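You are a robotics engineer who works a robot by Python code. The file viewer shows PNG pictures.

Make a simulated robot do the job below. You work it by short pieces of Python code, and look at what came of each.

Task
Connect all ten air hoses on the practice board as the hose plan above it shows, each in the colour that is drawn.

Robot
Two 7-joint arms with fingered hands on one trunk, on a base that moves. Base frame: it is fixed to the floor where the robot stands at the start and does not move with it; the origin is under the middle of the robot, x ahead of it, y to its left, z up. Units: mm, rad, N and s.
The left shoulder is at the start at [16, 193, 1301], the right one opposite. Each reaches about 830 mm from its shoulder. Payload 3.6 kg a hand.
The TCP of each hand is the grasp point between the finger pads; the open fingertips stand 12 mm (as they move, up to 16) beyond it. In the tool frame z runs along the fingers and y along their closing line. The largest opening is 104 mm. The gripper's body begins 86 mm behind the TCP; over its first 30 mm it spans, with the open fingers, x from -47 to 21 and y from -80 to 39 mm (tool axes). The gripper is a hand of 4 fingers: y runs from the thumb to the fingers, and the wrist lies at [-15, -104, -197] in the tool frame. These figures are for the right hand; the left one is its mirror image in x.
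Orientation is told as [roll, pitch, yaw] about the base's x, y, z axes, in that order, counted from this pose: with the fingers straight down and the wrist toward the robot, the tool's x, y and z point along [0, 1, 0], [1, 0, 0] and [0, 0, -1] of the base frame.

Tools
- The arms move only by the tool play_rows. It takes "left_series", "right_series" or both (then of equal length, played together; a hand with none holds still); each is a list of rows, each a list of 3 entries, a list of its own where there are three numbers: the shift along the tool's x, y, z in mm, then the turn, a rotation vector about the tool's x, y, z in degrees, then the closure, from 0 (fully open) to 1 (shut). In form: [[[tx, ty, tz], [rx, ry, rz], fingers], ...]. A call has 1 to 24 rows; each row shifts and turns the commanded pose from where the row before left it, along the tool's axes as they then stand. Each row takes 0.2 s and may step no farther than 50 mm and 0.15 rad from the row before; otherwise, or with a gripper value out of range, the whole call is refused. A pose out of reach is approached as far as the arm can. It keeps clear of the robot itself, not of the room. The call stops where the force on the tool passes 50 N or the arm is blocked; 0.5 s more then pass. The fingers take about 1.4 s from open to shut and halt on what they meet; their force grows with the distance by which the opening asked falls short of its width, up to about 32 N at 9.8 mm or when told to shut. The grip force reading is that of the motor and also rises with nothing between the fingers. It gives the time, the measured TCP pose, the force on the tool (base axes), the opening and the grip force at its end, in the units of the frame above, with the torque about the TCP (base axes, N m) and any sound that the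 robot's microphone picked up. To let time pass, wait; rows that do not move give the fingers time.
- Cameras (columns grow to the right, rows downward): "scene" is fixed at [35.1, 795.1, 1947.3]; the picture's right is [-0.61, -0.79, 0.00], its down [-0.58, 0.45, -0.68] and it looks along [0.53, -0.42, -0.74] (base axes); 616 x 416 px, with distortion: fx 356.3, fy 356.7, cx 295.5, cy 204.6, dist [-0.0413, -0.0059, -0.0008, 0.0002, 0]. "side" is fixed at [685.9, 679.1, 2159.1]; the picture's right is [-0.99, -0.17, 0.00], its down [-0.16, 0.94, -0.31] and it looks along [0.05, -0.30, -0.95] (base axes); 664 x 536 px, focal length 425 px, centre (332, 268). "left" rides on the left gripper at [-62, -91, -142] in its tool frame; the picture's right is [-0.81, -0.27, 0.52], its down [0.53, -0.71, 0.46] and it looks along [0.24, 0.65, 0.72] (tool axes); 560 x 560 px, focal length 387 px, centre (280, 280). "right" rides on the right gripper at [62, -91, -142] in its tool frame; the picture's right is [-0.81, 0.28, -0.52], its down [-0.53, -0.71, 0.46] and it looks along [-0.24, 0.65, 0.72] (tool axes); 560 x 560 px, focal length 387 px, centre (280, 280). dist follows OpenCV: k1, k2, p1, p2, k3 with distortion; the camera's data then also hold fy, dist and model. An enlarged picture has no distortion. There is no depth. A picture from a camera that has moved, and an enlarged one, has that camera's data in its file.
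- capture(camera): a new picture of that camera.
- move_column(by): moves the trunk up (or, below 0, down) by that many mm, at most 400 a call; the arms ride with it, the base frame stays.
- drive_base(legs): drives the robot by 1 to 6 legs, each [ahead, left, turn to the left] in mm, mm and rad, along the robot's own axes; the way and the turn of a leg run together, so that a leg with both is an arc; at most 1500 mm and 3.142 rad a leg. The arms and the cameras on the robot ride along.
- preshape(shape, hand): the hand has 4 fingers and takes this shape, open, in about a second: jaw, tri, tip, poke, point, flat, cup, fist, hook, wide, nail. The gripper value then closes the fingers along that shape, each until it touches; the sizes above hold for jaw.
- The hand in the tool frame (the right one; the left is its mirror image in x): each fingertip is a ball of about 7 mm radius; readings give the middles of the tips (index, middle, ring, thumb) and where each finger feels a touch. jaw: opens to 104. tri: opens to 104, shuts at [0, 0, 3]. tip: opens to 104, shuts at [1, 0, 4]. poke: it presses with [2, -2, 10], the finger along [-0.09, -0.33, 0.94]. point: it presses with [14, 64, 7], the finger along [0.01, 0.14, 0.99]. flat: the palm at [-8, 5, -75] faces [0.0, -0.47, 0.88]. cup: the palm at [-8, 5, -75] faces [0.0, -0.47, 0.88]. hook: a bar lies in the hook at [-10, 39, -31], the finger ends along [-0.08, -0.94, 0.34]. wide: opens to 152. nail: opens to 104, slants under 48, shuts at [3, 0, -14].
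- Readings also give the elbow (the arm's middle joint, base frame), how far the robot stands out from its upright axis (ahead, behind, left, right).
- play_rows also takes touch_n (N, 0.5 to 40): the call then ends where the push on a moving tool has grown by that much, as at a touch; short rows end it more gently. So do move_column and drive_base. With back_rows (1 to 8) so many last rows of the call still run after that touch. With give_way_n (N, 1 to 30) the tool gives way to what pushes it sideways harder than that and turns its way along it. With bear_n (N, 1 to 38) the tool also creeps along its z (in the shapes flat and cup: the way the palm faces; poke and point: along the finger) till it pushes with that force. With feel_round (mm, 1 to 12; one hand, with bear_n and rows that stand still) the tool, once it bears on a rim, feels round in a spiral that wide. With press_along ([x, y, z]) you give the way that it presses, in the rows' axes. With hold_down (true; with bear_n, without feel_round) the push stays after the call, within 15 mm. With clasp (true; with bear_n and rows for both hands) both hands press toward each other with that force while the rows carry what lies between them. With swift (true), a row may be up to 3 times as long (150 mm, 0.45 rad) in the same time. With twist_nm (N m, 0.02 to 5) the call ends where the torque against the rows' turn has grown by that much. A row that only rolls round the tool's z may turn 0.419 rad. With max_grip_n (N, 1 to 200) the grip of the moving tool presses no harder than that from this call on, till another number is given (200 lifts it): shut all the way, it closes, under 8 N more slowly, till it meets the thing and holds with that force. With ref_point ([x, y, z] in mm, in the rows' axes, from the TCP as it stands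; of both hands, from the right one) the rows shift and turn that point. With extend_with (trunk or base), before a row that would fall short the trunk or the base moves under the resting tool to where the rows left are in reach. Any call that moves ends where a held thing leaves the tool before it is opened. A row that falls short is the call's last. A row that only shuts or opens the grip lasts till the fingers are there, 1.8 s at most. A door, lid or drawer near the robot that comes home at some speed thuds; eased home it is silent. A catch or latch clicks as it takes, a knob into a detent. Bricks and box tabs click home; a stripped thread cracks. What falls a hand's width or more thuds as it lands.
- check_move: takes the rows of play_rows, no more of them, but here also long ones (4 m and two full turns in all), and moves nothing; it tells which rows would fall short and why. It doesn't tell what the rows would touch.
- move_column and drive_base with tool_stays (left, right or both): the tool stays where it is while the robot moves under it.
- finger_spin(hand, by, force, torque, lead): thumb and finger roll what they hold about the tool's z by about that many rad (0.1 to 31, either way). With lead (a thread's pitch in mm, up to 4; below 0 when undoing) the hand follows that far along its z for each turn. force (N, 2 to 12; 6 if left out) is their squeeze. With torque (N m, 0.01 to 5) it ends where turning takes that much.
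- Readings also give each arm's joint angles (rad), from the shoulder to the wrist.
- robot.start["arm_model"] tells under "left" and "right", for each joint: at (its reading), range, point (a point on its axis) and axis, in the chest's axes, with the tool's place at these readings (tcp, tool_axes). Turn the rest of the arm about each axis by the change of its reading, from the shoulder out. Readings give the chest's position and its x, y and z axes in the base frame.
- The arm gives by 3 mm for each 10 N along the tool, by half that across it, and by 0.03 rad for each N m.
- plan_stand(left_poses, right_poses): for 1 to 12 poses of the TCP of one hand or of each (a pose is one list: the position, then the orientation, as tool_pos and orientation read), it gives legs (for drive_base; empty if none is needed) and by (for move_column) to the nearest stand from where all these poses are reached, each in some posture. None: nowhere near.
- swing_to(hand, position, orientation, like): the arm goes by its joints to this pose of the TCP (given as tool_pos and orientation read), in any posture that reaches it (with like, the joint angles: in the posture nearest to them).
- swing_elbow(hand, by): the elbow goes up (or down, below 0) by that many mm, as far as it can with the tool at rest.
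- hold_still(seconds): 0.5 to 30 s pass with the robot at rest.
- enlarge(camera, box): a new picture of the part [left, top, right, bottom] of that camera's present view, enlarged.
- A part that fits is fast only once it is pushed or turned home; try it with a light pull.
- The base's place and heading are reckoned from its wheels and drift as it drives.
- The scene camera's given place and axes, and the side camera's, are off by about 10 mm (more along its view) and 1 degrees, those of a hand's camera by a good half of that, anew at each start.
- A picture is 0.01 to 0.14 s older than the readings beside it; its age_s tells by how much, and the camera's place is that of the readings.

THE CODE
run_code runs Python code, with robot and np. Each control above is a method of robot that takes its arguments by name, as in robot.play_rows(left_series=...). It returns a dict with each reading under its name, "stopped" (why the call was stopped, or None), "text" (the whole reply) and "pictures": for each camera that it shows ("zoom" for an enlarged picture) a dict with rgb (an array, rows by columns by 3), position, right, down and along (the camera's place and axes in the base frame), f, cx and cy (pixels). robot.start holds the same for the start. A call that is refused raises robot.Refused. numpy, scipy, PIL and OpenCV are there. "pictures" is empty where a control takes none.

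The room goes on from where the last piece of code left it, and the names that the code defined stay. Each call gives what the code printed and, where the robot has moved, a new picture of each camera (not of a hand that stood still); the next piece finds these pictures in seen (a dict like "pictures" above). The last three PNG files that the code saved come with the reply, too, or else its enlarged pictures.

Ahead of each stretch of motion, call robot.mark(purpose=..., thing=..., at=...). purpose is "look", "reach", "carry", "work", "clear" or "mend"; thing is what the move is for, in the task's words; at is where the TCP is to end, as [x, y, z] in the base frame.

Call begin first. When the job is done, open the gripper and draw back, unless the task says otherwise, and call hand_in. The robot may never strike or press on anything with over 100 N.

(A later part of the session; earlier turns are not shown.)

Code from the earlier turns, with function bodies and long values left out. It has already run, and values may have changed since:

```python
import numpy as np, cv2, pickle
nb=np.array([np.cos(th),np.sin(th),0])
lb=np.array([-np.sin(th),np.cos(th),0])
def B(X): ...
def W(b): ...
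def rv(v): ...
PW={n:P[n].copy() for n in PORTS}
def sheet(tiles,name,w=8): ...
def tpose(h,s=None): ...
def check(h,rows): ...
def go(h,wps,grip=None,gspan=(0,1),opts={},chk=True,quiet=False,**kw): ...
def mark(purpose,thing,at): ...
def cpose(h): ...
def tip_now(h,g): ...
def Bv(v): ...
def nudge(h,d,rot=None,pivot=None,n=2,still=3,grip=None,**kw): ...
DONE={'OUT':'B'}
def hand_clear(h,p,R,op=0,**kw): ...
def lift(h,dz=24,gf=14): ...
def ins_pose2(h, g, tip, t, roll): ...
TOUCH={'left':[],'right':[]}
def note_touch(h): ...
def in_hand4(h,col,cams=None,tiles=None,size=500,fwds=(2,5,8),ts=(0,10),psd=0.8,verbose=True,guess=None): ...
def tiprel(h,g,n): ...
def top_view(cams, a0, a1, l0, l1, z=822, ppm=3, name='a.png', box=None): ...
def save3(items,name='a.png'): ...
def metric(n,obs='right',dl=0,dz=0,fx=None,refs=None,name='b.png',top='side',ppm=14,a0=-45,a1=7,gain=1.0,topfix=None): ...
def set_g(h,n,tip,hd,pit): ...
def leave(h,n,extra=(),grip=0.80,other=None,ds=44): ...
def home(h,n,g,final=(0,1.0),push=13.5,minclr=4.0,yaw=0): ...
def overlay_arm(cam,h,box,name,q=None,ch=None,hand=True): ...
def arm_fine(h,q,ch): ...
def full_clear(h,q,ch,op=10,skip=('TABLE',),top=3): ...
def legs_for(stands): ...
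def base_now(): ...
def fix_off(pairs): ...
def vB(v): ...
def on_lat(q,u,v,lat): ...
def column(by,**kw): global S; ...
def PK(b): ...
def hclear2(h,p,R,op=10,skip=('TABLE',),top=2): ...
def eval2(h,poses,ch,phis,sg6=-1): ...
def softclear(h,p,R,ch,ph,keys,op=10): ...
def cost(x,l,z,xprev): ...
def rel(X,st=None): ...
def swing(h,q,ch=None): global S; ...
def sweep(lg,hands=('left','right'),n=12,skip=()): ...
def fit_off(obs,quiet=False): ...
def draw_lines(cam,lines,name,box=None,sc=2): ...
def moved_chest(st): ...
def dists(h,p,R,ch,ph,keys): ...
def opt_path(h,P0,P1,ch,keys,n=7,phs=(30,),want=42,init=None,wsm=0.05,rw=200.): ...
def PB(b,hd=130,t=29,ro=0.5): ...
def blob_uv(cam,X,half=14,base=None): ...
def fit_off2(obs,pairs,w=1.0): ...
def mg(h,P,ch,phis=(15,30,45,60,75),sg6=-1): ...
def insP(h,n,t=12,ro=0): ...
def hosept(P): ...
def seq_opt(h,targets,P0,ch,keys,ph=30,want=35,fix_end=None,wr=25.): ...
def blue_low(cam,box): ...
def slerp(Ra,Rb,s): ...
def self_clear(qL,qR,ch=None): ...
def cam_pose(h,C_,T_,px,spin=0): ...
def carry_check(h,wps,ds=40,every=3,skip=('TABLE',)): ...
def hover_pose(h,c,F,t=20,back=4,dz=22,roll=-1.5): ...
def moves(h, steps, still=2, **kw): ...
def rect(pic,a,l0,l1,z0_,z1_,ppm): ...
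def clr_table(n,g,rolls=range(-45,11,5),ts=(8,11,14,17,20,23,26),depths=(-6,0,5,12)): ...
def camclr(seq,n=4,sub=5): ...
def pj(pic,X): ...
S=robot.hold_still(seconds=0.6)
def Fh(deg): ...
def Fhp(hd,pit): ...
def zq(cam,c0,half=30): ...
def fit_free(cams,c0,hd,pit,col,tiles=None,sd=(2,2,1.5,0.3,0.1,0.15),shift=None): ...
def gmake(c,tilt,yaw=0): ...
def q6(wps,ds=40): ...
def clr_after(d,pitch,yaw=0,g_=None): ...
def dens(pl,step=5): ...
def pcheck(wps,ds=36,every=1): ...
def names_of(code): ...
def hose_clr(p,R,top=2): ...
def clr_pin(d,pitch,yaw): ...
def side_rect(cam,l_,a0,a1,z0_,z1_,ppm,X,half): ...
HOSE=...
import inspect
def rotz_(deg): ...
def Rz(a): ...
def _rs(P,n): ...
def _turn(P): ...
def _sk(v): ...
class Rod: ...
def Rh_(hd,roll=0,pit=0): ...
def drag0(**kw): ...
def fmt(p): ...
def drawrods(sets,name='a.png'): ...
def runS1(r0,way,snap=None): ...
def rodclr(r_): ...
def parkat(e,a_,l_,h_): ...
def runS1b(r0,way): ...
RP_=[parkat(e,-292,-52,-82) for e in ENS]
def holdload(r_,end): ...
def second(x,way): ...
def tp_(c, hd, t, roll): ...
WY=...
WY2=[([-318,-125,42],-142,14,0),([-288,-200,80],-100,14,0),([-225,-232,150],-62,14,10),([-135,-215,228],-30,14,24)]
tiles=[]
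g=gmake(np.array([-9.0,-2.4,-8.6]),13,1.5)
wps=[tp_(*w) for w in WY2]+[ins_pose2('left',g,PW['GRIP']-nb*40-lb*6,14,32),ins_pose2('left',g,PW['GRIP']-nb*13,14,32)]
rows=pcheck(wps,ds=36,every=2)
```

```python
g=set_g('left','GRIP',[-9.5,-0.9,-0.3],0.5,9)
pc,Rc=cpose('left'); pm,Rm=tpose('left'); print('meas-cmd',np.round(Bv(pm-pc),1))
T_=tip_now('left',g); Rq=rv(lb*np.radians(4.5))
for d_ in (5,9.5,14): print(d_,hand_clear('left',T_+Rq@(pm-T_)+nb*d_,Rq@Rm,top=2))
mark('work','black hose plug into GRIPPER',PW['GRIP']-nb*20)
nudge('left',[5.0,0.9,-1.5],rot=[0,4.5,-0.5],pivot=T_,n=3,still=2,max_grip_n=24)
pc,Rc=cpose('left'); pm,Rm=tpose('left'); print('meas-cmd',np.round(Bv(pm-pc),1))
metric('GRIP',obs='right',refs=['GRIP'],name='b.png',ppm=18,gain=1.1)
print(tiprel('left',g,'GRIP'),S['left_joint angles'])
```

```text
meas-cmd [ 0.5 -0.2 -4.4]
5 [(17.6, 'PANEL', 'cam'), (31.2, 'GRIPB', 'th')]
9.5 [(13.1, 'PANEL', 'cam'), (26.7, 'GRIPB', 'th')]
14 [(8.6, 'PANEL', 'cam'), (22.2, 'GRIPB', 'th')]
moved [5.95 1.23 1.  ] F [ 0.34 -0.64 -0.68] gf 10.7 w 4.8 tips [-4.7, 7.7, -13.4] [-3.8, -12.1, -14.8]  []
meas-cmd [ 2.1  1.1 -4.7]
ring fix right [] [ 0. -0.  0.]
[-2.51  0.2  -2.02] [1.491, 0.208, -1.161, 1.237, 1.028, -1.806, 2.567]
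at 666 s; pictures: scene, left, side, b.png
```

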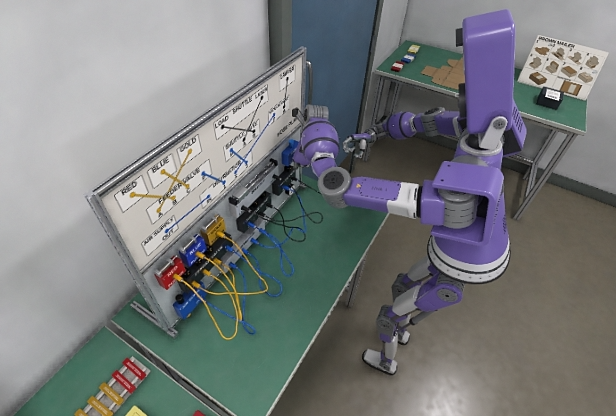

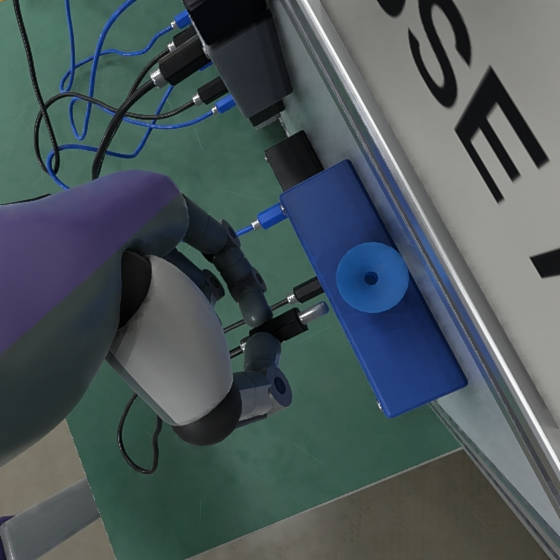

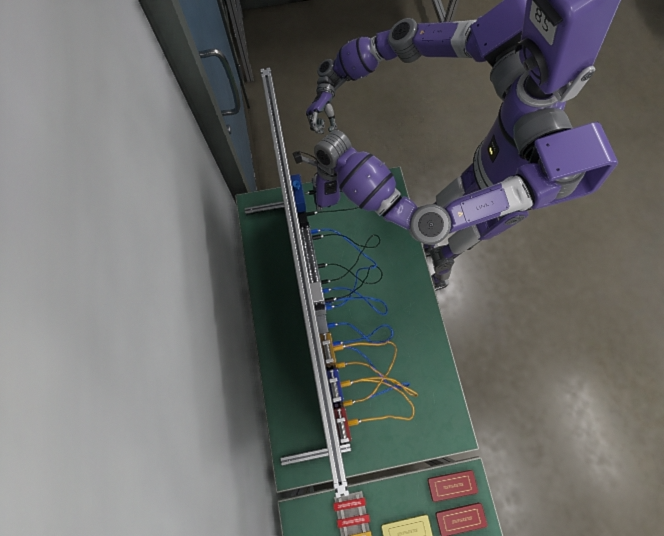

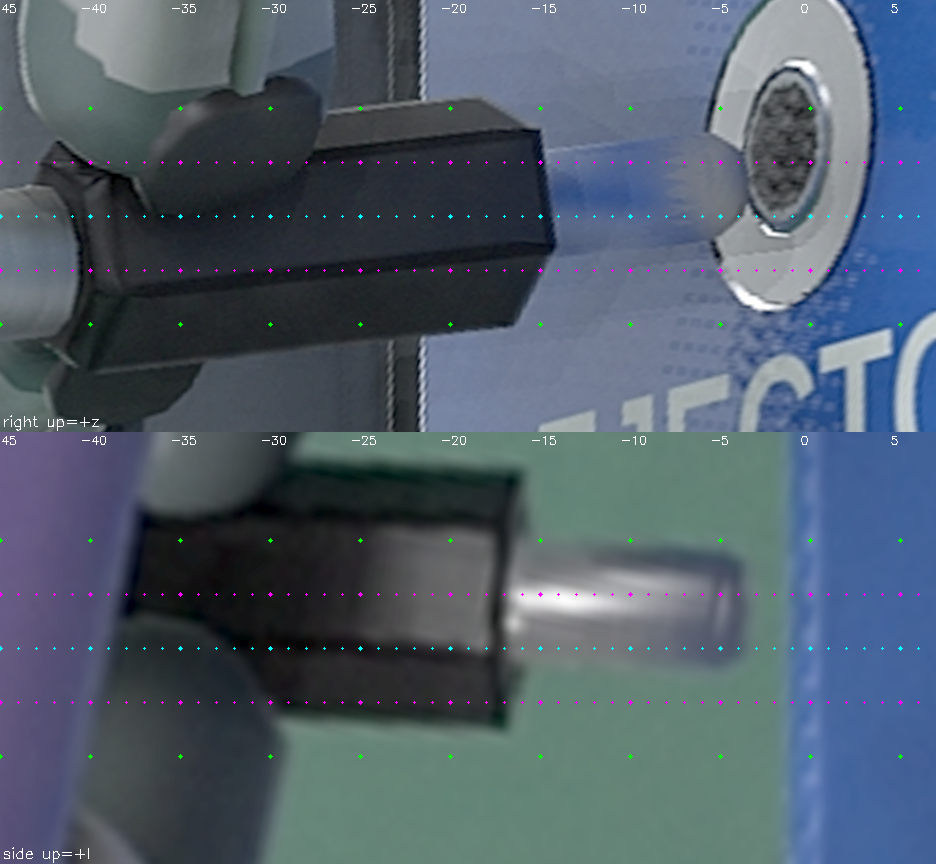

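```python
g=set_g('left','GRIP',[-3.6,0.3,-2.0],-0.2,6)
moves('left',[[0.6,-0.1,1.0],[0.8,-0.1,0.7]],still=2,touch_n=5,max_grip_n=25)
pc,Rc=cpose('left'); pm,Rm=tpose('left'); print('meas-cmd',np.round(Bv(pm-pc),1))
metric('GRIP',obs='right',refs=['GRIP'],name='b.png',ppm=18,gain=1.1)
print(tiprel('left',g,'GRIP'),S['left_joint angles'])
```

```text
moved [ 1.  -0.8  2.7] F [-0.2 -0.3  0.3] w 4.8 gf 11.6 None []
meas-cmd [ 2.1  0.4 -3.7]
ring fix right [] [ 0. -0.  0.]
[-2.63 -0.5   0.71] [1.494, 0.204, -1.159, 1.234, 1.028, -1.808, 2.566]
at 667 s; pictures: scene, side, b.png
```

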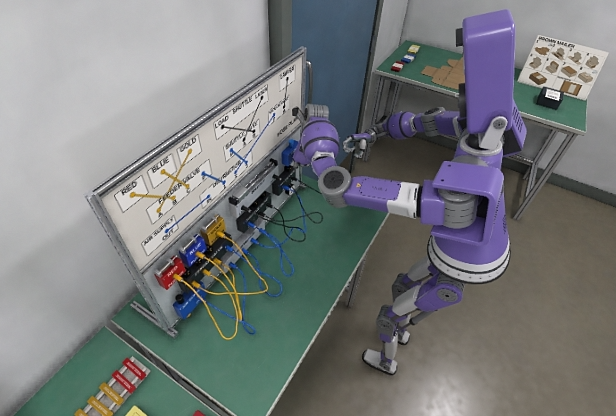

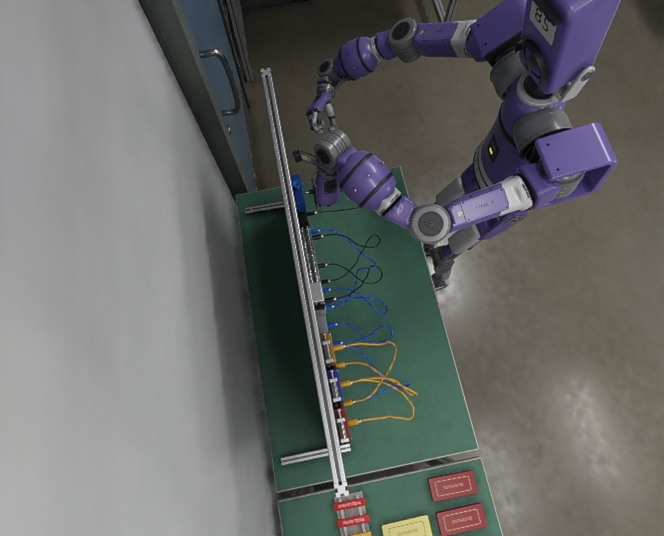

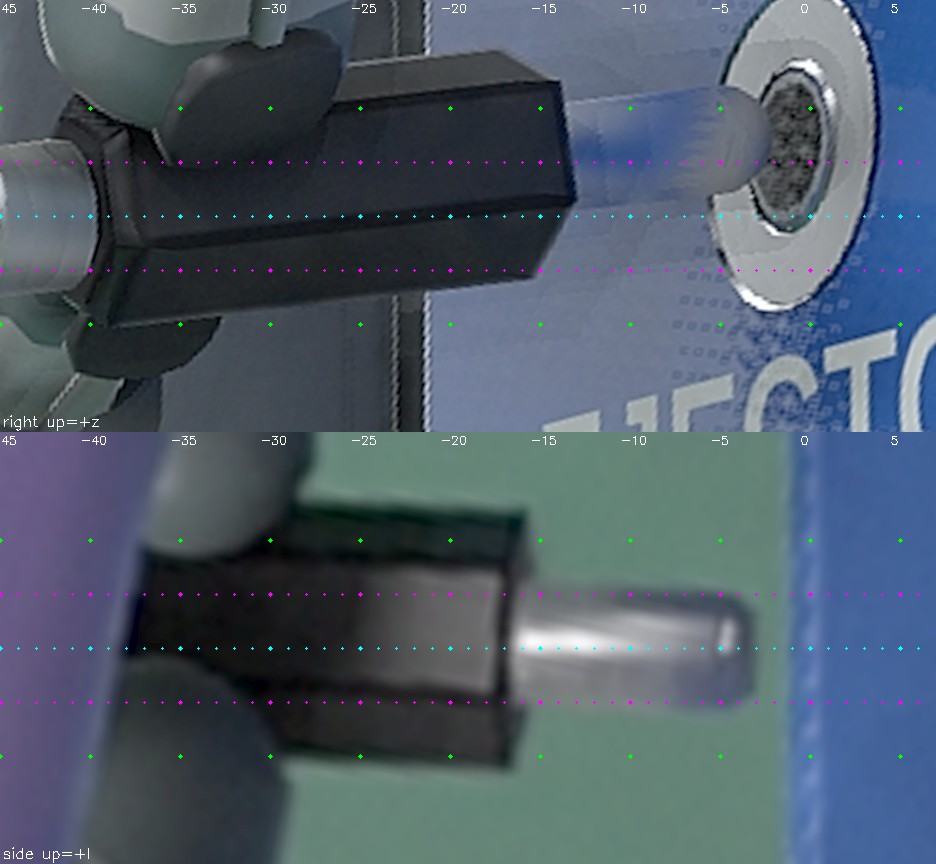

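```python
g=set_g('left','GRIP',[-3.1,-0.6,0.3],-0.2,6)
moves('left',[[1.2,0.4,0.0],[2.0,0,0.0],[2.0,0,0.1],[1.7,0,0.2]],still=2,touch_n=5,max_grip_n=26)
pc,Rc=cpose('left'); pm,Rm=tpose('left'); print('meas-cmd',np.round(Bv(pm-pc),1))
metric('GRIP',obs='right',refs=['GRIP'],name='b.png',ppm=18,gain=1.1)
print(tiprel('left',g,'GRIP'),S['left_joint angles'],hand_clear('left',pm,Rm,top=2))
```

```text
moved [2.5 1.2 1.3] F [-1.6 -0.6 -0.6] w 2.9 gf 20.6 stopped in row 5 (left hand): the force on the tool changed by as much as was asked; the commanded pose now lies on the row's line, as far along as the tool got []
meas-cmd [-1.8 -1.9 -2.7]
ring fix right [('GRIP', 71)] [ 1.37 -0.1  -3.54]
[-0.62  0.59  1.63] [1.497, 0.199, -1.157, 1.215, 1.025, -1.805, 2.552] [(12.7, 'PANEL', 'cam'), (25.8, 'GRIPB', 'th')]
at 669 s; pictures: scene, side, b.png
```

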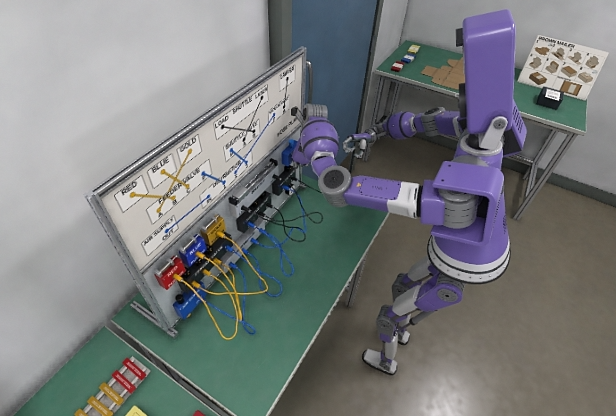

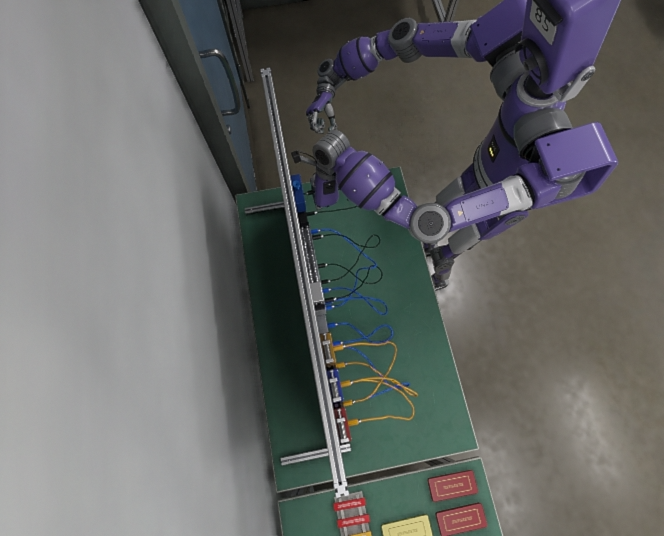

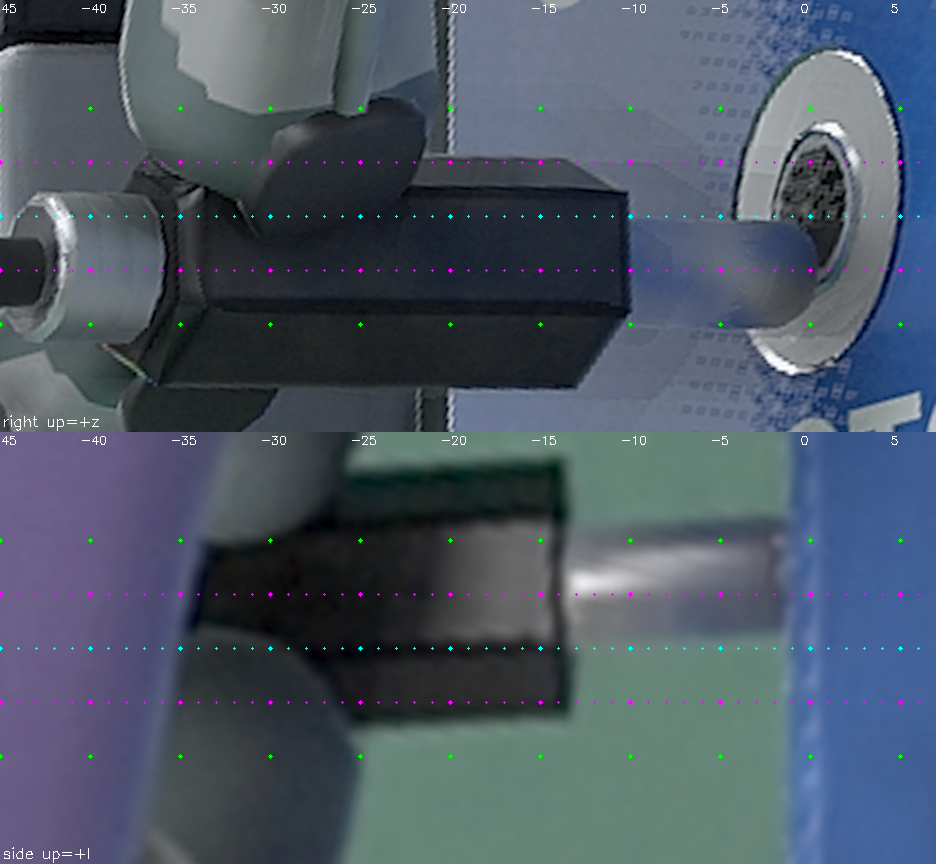

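```python
mark('mend','black hose plug at GRIPPER, tip on the ring',PW['GRIP']-nb*34)
g=set_g('left','GRIP',[-0.6,1.7,-3.0],2.3,0)
moves('left',[[-3.2,0,0],[-0.6,-1.0,1.4],[0,-0.5,1.2]],still=2)
pc,Rc=cpose('left'); pm,Rm=tpose('left'); print('meas-cmd',np.round(Bv(pm-pc),1))
metric('GRIP',obs='right',refs=['GRIP'],name='b.png',ppm=18,gain=1.1)
print(tiprel('left',g,'GRIP'),S['left_fingertips'],S.get('left_touch'))
```

```text
moved [-2.3 -2.3  2.8] F [-0.4  0.  -0.3] w 3.4 gf 11.6 None []
meas-cmd [-0.1 -1.5 -2.5]
ring fix right [] [ 0. -0.  0.]
[-2.89 -0.64 -0.23] [[-5.4, 6.7, -13.1], [7.7, -2.9, -58.6], [25.2, -3.4, -66.1], [-3.8, -12.5, -14.6]] [[-6.2, 2.9, -9.3], None, None, [-5.2, -7.6, -8.7]]
at 670 s; pictures: scene, side, b.png
```

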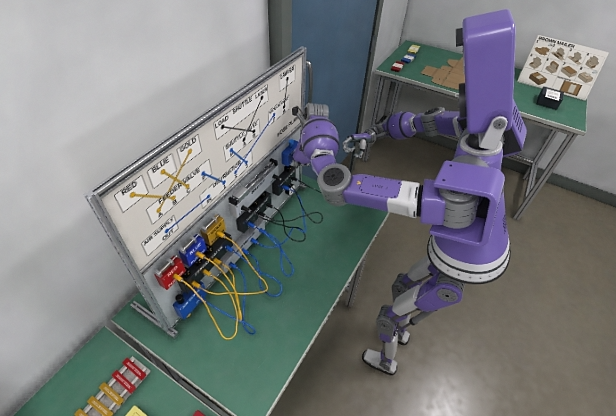

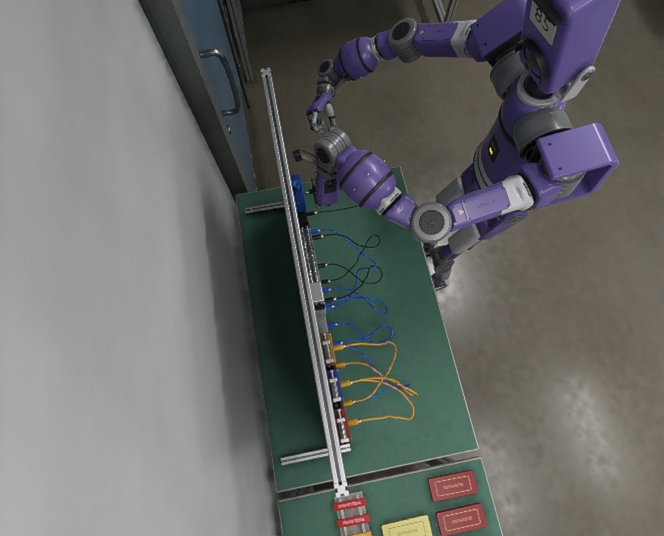

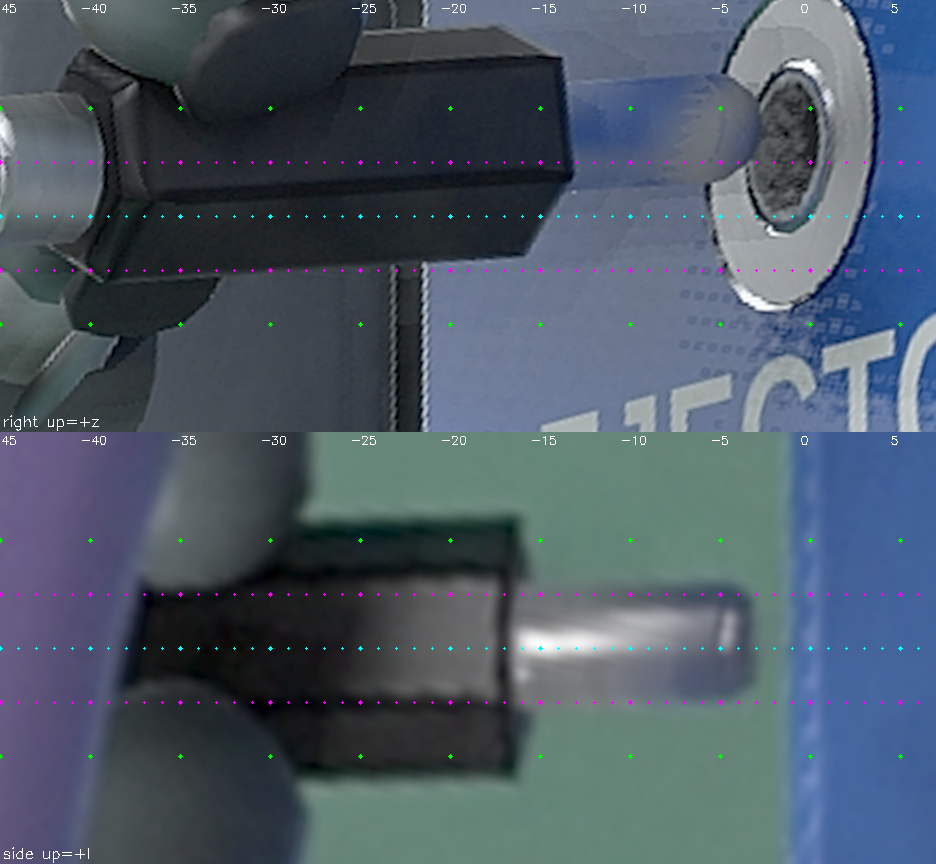

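```python
mark('work','black hose plug into GRIPPER',PW['GRIP']-nb*20)
g=set_g('left','GRIP',[-3.1,0.35,1.2],0.5,3)
moves('left',[[1.0,-0.2,-0.6],[1.0,0,-0.4]],still=2)
pc,Rc=cpose('left'); pm,Rm=tpose('left'); print('meas-cmd',np.round(Bv(pm-pc),1))
metric('GRIP',obs='right',refs=['GRIP'],name='b.png',ppm=18,gain=1.1)
print(tiprel('left',g,'GRIP'),S['left_fingertips'],S.get('left_touch'))
```

```text
moved [ 1.9  0.7 -2. ] F [-0.1  0.5 -0.8] w 3.4 gf 11.9 None []
meas-cmd [-0.7 -1.  -3.5]
ring fix right [] [ 0. -0.  0.]
[-1.22  0.95 -0.8 ] [[-5.4, 6.7, -13.1], [7.7, -2.9, -58.6], [25.2, -3.4, -66.1], [-3.8, -12.5, -14.6]] [[-6.2, 2.7, -8.5], None, None, [-5.5, -7.7, -8.8]]
at 671 s; pictures: scene, side, b.png
```

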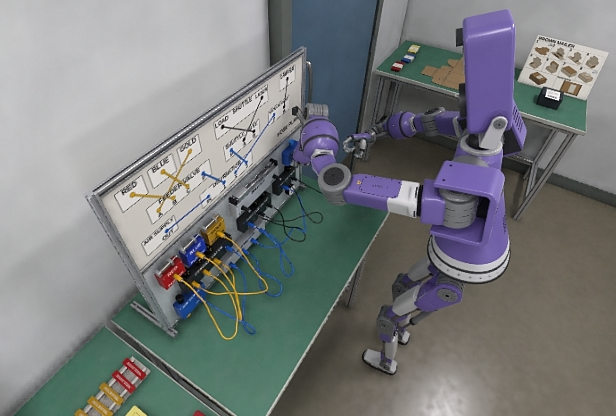

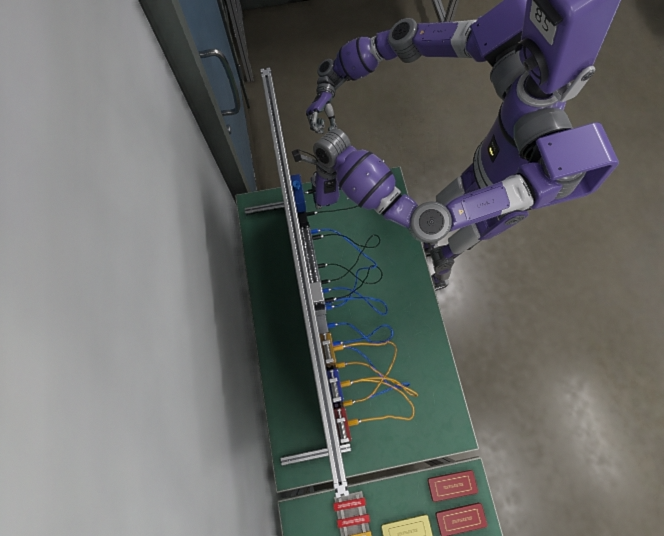

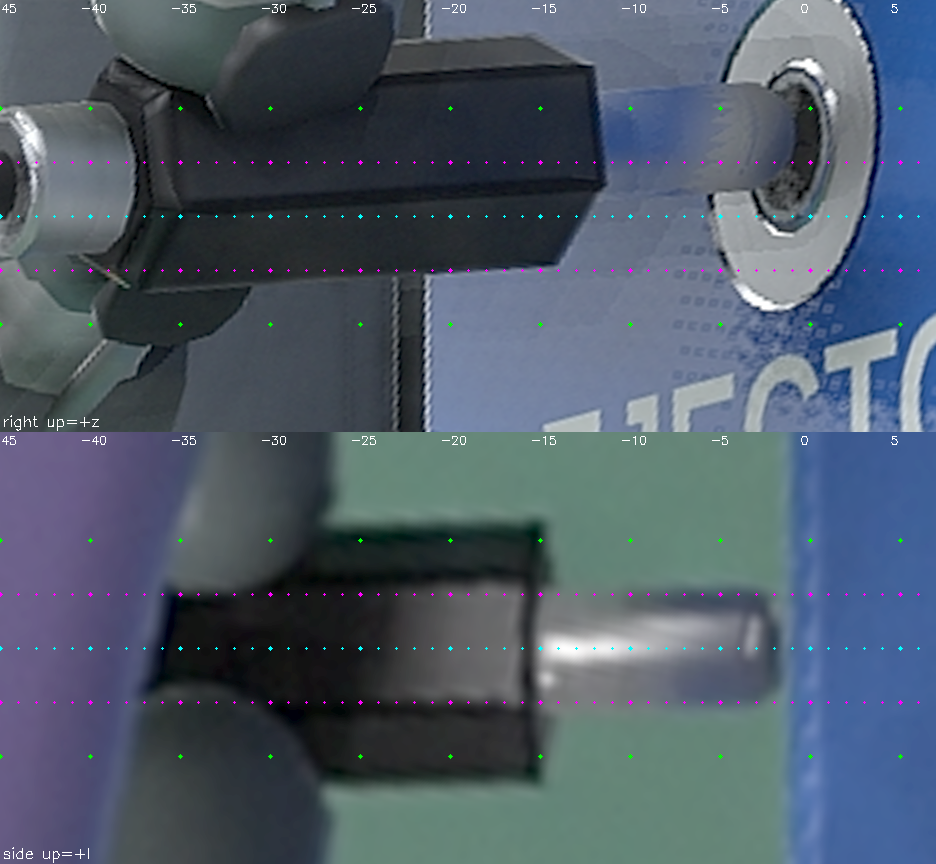

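```python
moves('left',[[1.2,0.2,-0.35],[2.0,0,0.0],[2.0,0,0.1]],still=2,touch_n=5)
pc,Rc=cpose('left'); pm,Rm=tpose('left'); print('meas-cmd',np.round(Bv(pm-pc),1))
metric('GRIP',obs='right',refs=['GRIP'],name='b.png',ppm=18,gain=1.1)
print(tiprel('left',g,'GRIP'),S['left_fingertips'],S.get('left_touch'),hand_clear('left',pm,Rm,top=2))
```

```text
moved [ 4.6 -0.6  0.4] F [-1.3 -0.  -0. ] w 2.8 gf 11.7 None []
meas-cmd [-0.7 -2.  -2.8]
ring fix right [('GRIP', 54)] [ 0.7   0.4  -4.36]
[ 3.35  0.43 -0.37] [[-6.1, 8.2, -13.1], [7.7, -2.9, -58.6], [25.2, -3.4, -66.1], [-3.8, -12.5, -14.6]] [[-5.4, 2.7, -7.5], None, None, [-4.8, -8.3, -9.2]] [(8.5, 'PANEL', 'cam'), (21.6, 'GRIPB', 'th')]
at 673 s; pictures: scene, left, side, b.png
```

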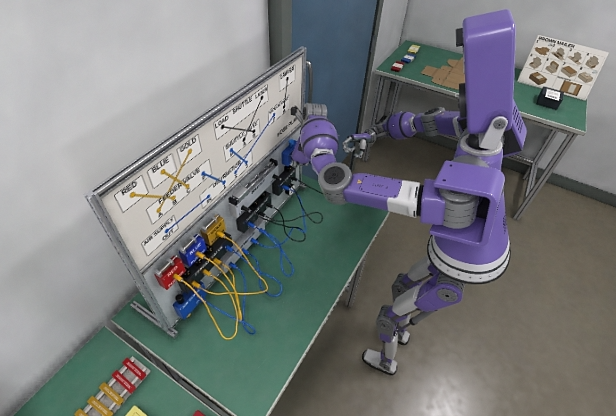

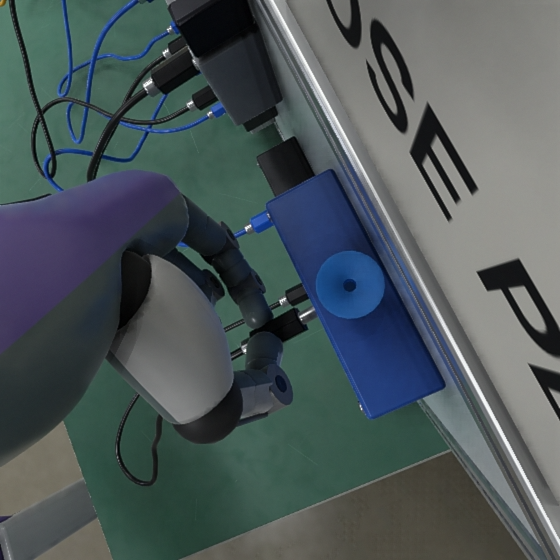

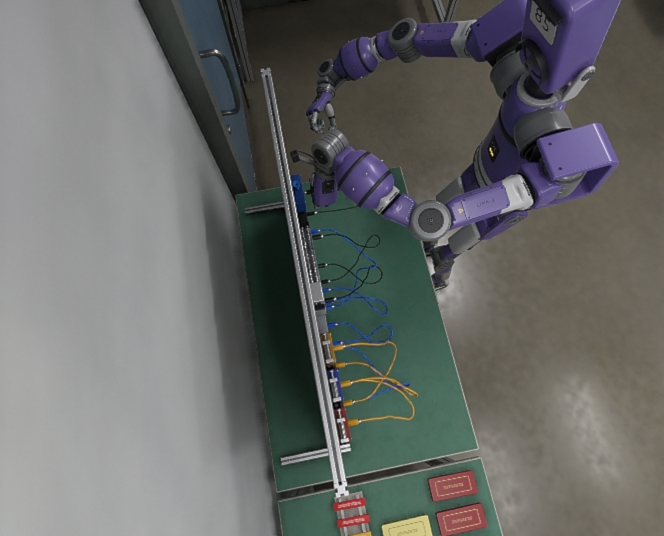

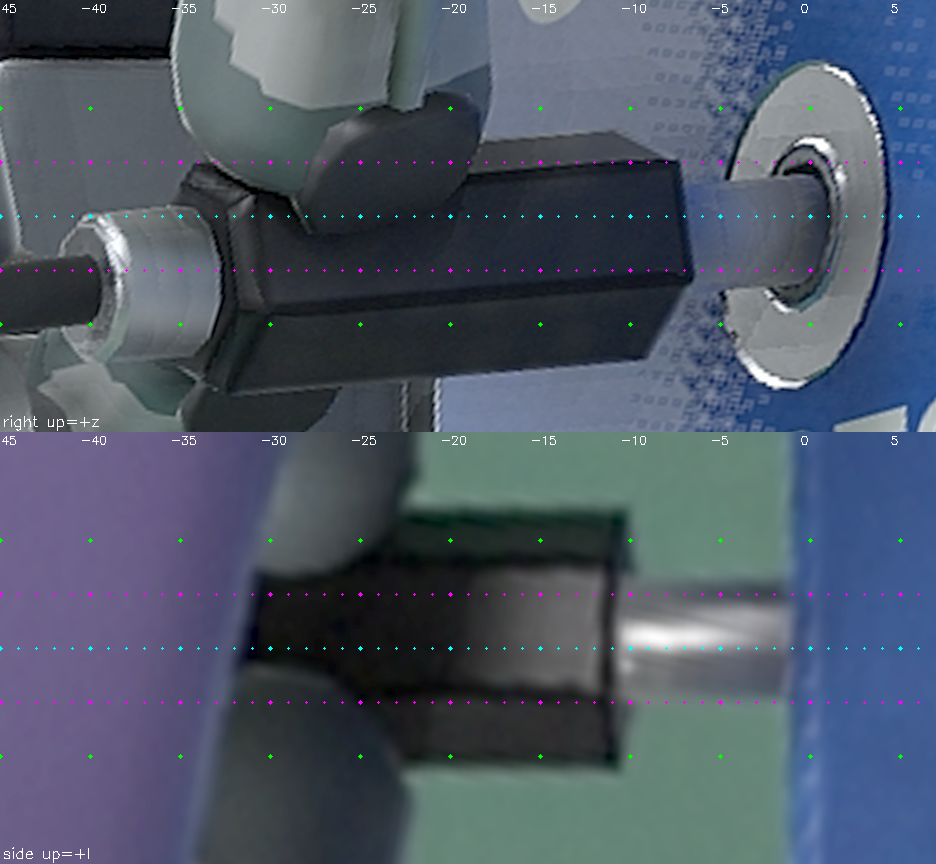

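```python
g=set_g('left','GRIP',[3.2,0,0],0.5,4.5)
r=home('left','GRIP',g,final=(0,1.6),push=16.5,minclr=5)
print(r)
metric('GRIP',obs='right',refs=['GRIP'],name='b.png',ppm=18,gain=1.1)
print(tiprel('left',g,'GRIP'),S['left_fingertips'],S.get('left_touch'))
```

```text
lean -3.5 [(6.3, 'PANEL', 'cam')]
moved [13.94  0.27  0.6 ] F [-20.08   4.12  -0.3 ] gf 32.1 w 2.2 tips [-3.9, 8.5, -12.9] [0.4, -11.2, -14.9]  ['heard: snap']
by pose [16.62  0.24  2.41] [(4.8, 'PANEL', 'cam'), (8.7, 'GRIPB', 'i'), (16.2, 'CUP', 'thb')]
True
ring fix right [('GRIP', 54)] [ 0.39 -1.85 12.59]
[16.62  0.24  2.41] [[-3.9, 8.5, -12.9], [7.7, -2.9, -58.6], [25.2, -3.4, -66.1], [0.4, -11.2, -14.9]] [[-1.3, 4.1, -9.2], None, None, [1.9, -6.6, -8.4]]
at 675 s; pictures: scene, left, side, b.png
```

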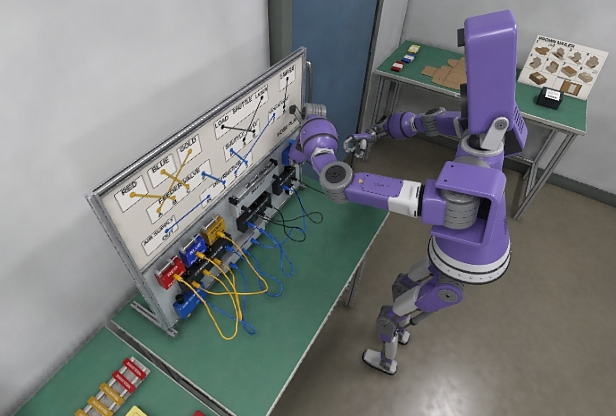

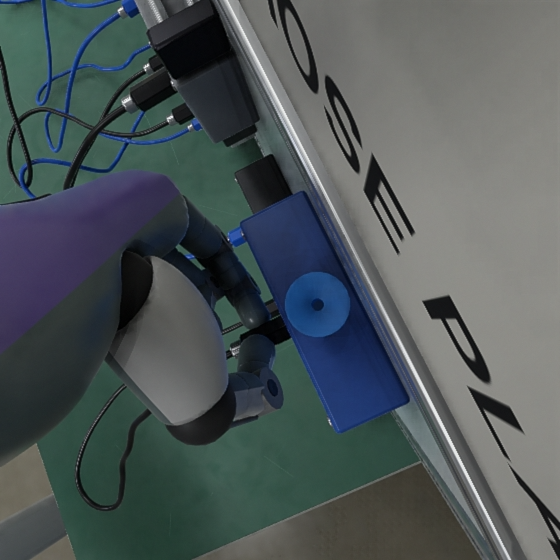

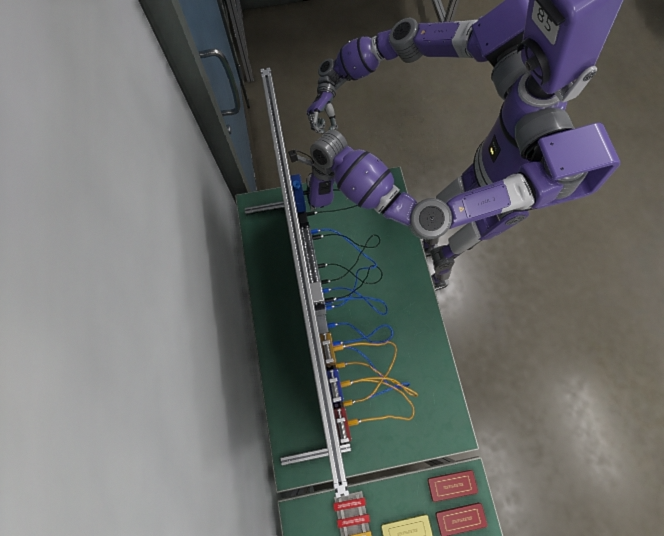

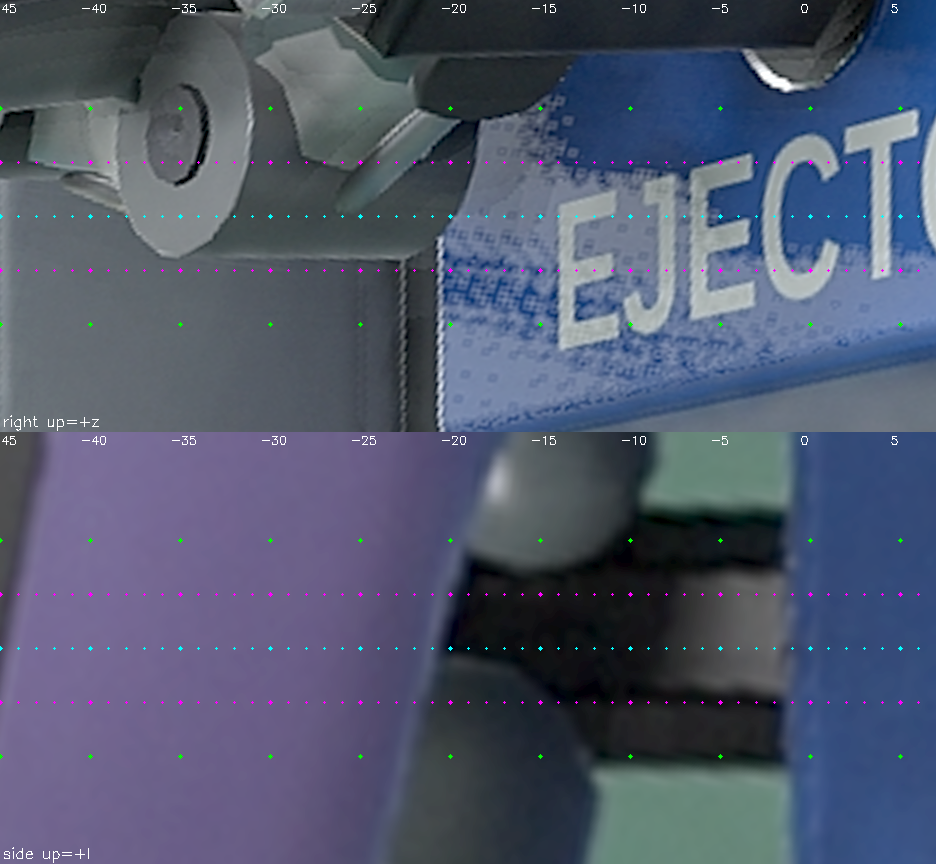

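```python
wp_leave=leave('left','GRIP')
print(len(DONE),DONE.get('GRIP'))
metric('GRIP',obs='right',refs=[],name='b.png',ppm=18,gain=1.1)
print(S['left_grip_width'],S['left_fingertips'],S.get('left_touch'))
print(np.round(B(tpose('right')[0])),S['right_grip_width'],S['right_shape'],S['left_shape'])
```

```text
moved [-0.83 -0.21  0.1 ] F [7.86 2.58 1.52] gf 32.1 w 1.7 tips [-3.9, 8.5, -12.9] [-1.5, -12.0, -14.3]  []
20 1
ring fix right [('GRIP', 49)] [ 0.07 -1.71 12.44]
19.5 [[-2.7, 16.4, -12.9], [8.2, -2.1, -47.0], [25.0, -7.3, -56.2], [-1.6, -17.1, -14.7]] None
[-120. -456.  939.] 23.2 nail nail
at 678 s; pictures: scene, left, side, b.png
```

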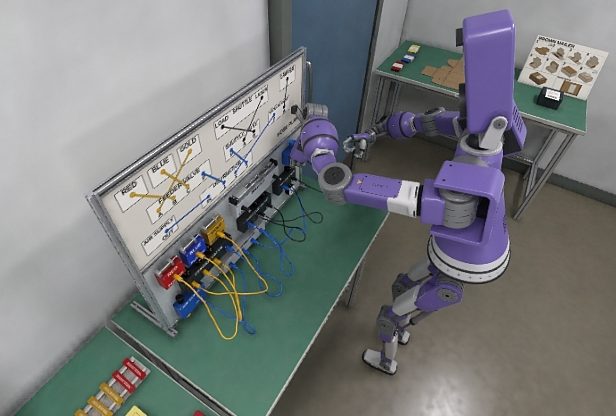

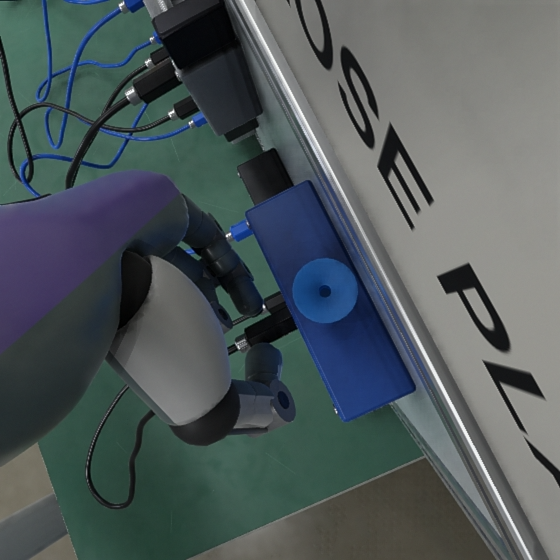

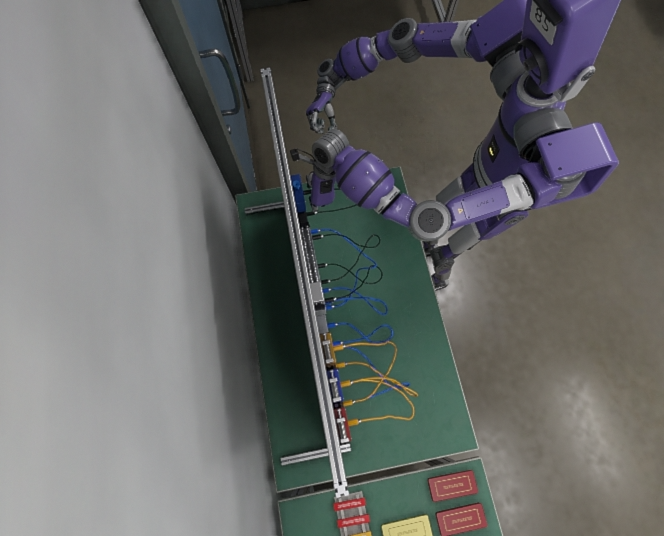

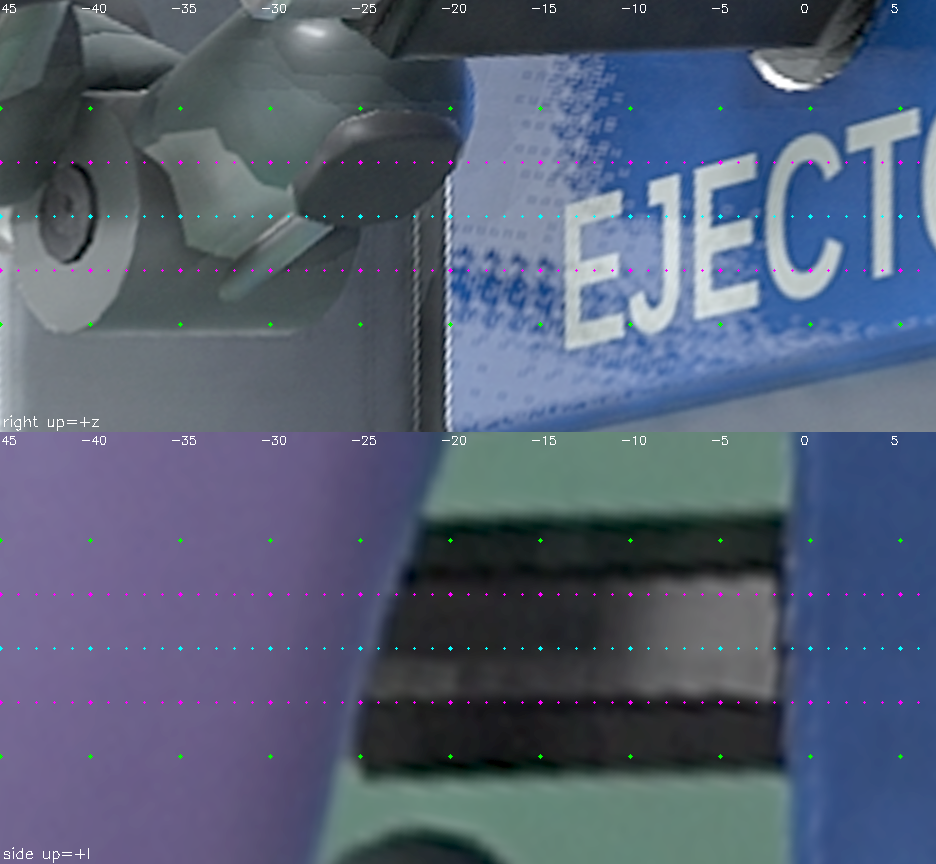

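```python
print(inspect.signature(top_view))
from PIL import Image
ims=[]
for z_,l0,l1 in ((1078,-230,490),(978,-230,490),(883,-230,490)):
    top_view(['side'],-60,15,l0,l1,z=z_,ppm=2.2,name='t.png'); ims.append(Image.open('t.png').copy())
o=Image.new('RGB',(ims[0].width,sum(i.height for i in ims)))
y=0
for i in ims: o.paste(i,(0,y)); y+=i.height
o.save('a.png')
save3([('scene',W([-30,330,980]),190),('scene',W([-30,20,980]),220)],'b.png')
save3([('scene',W([25,300,1300]),230),('scene',W([25,-20,1300]),260)],'c.png')
```

```text
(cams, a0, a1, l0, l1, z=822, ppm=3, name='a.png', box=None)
at 678 s; pictures: a.png, b.png, c.png
```

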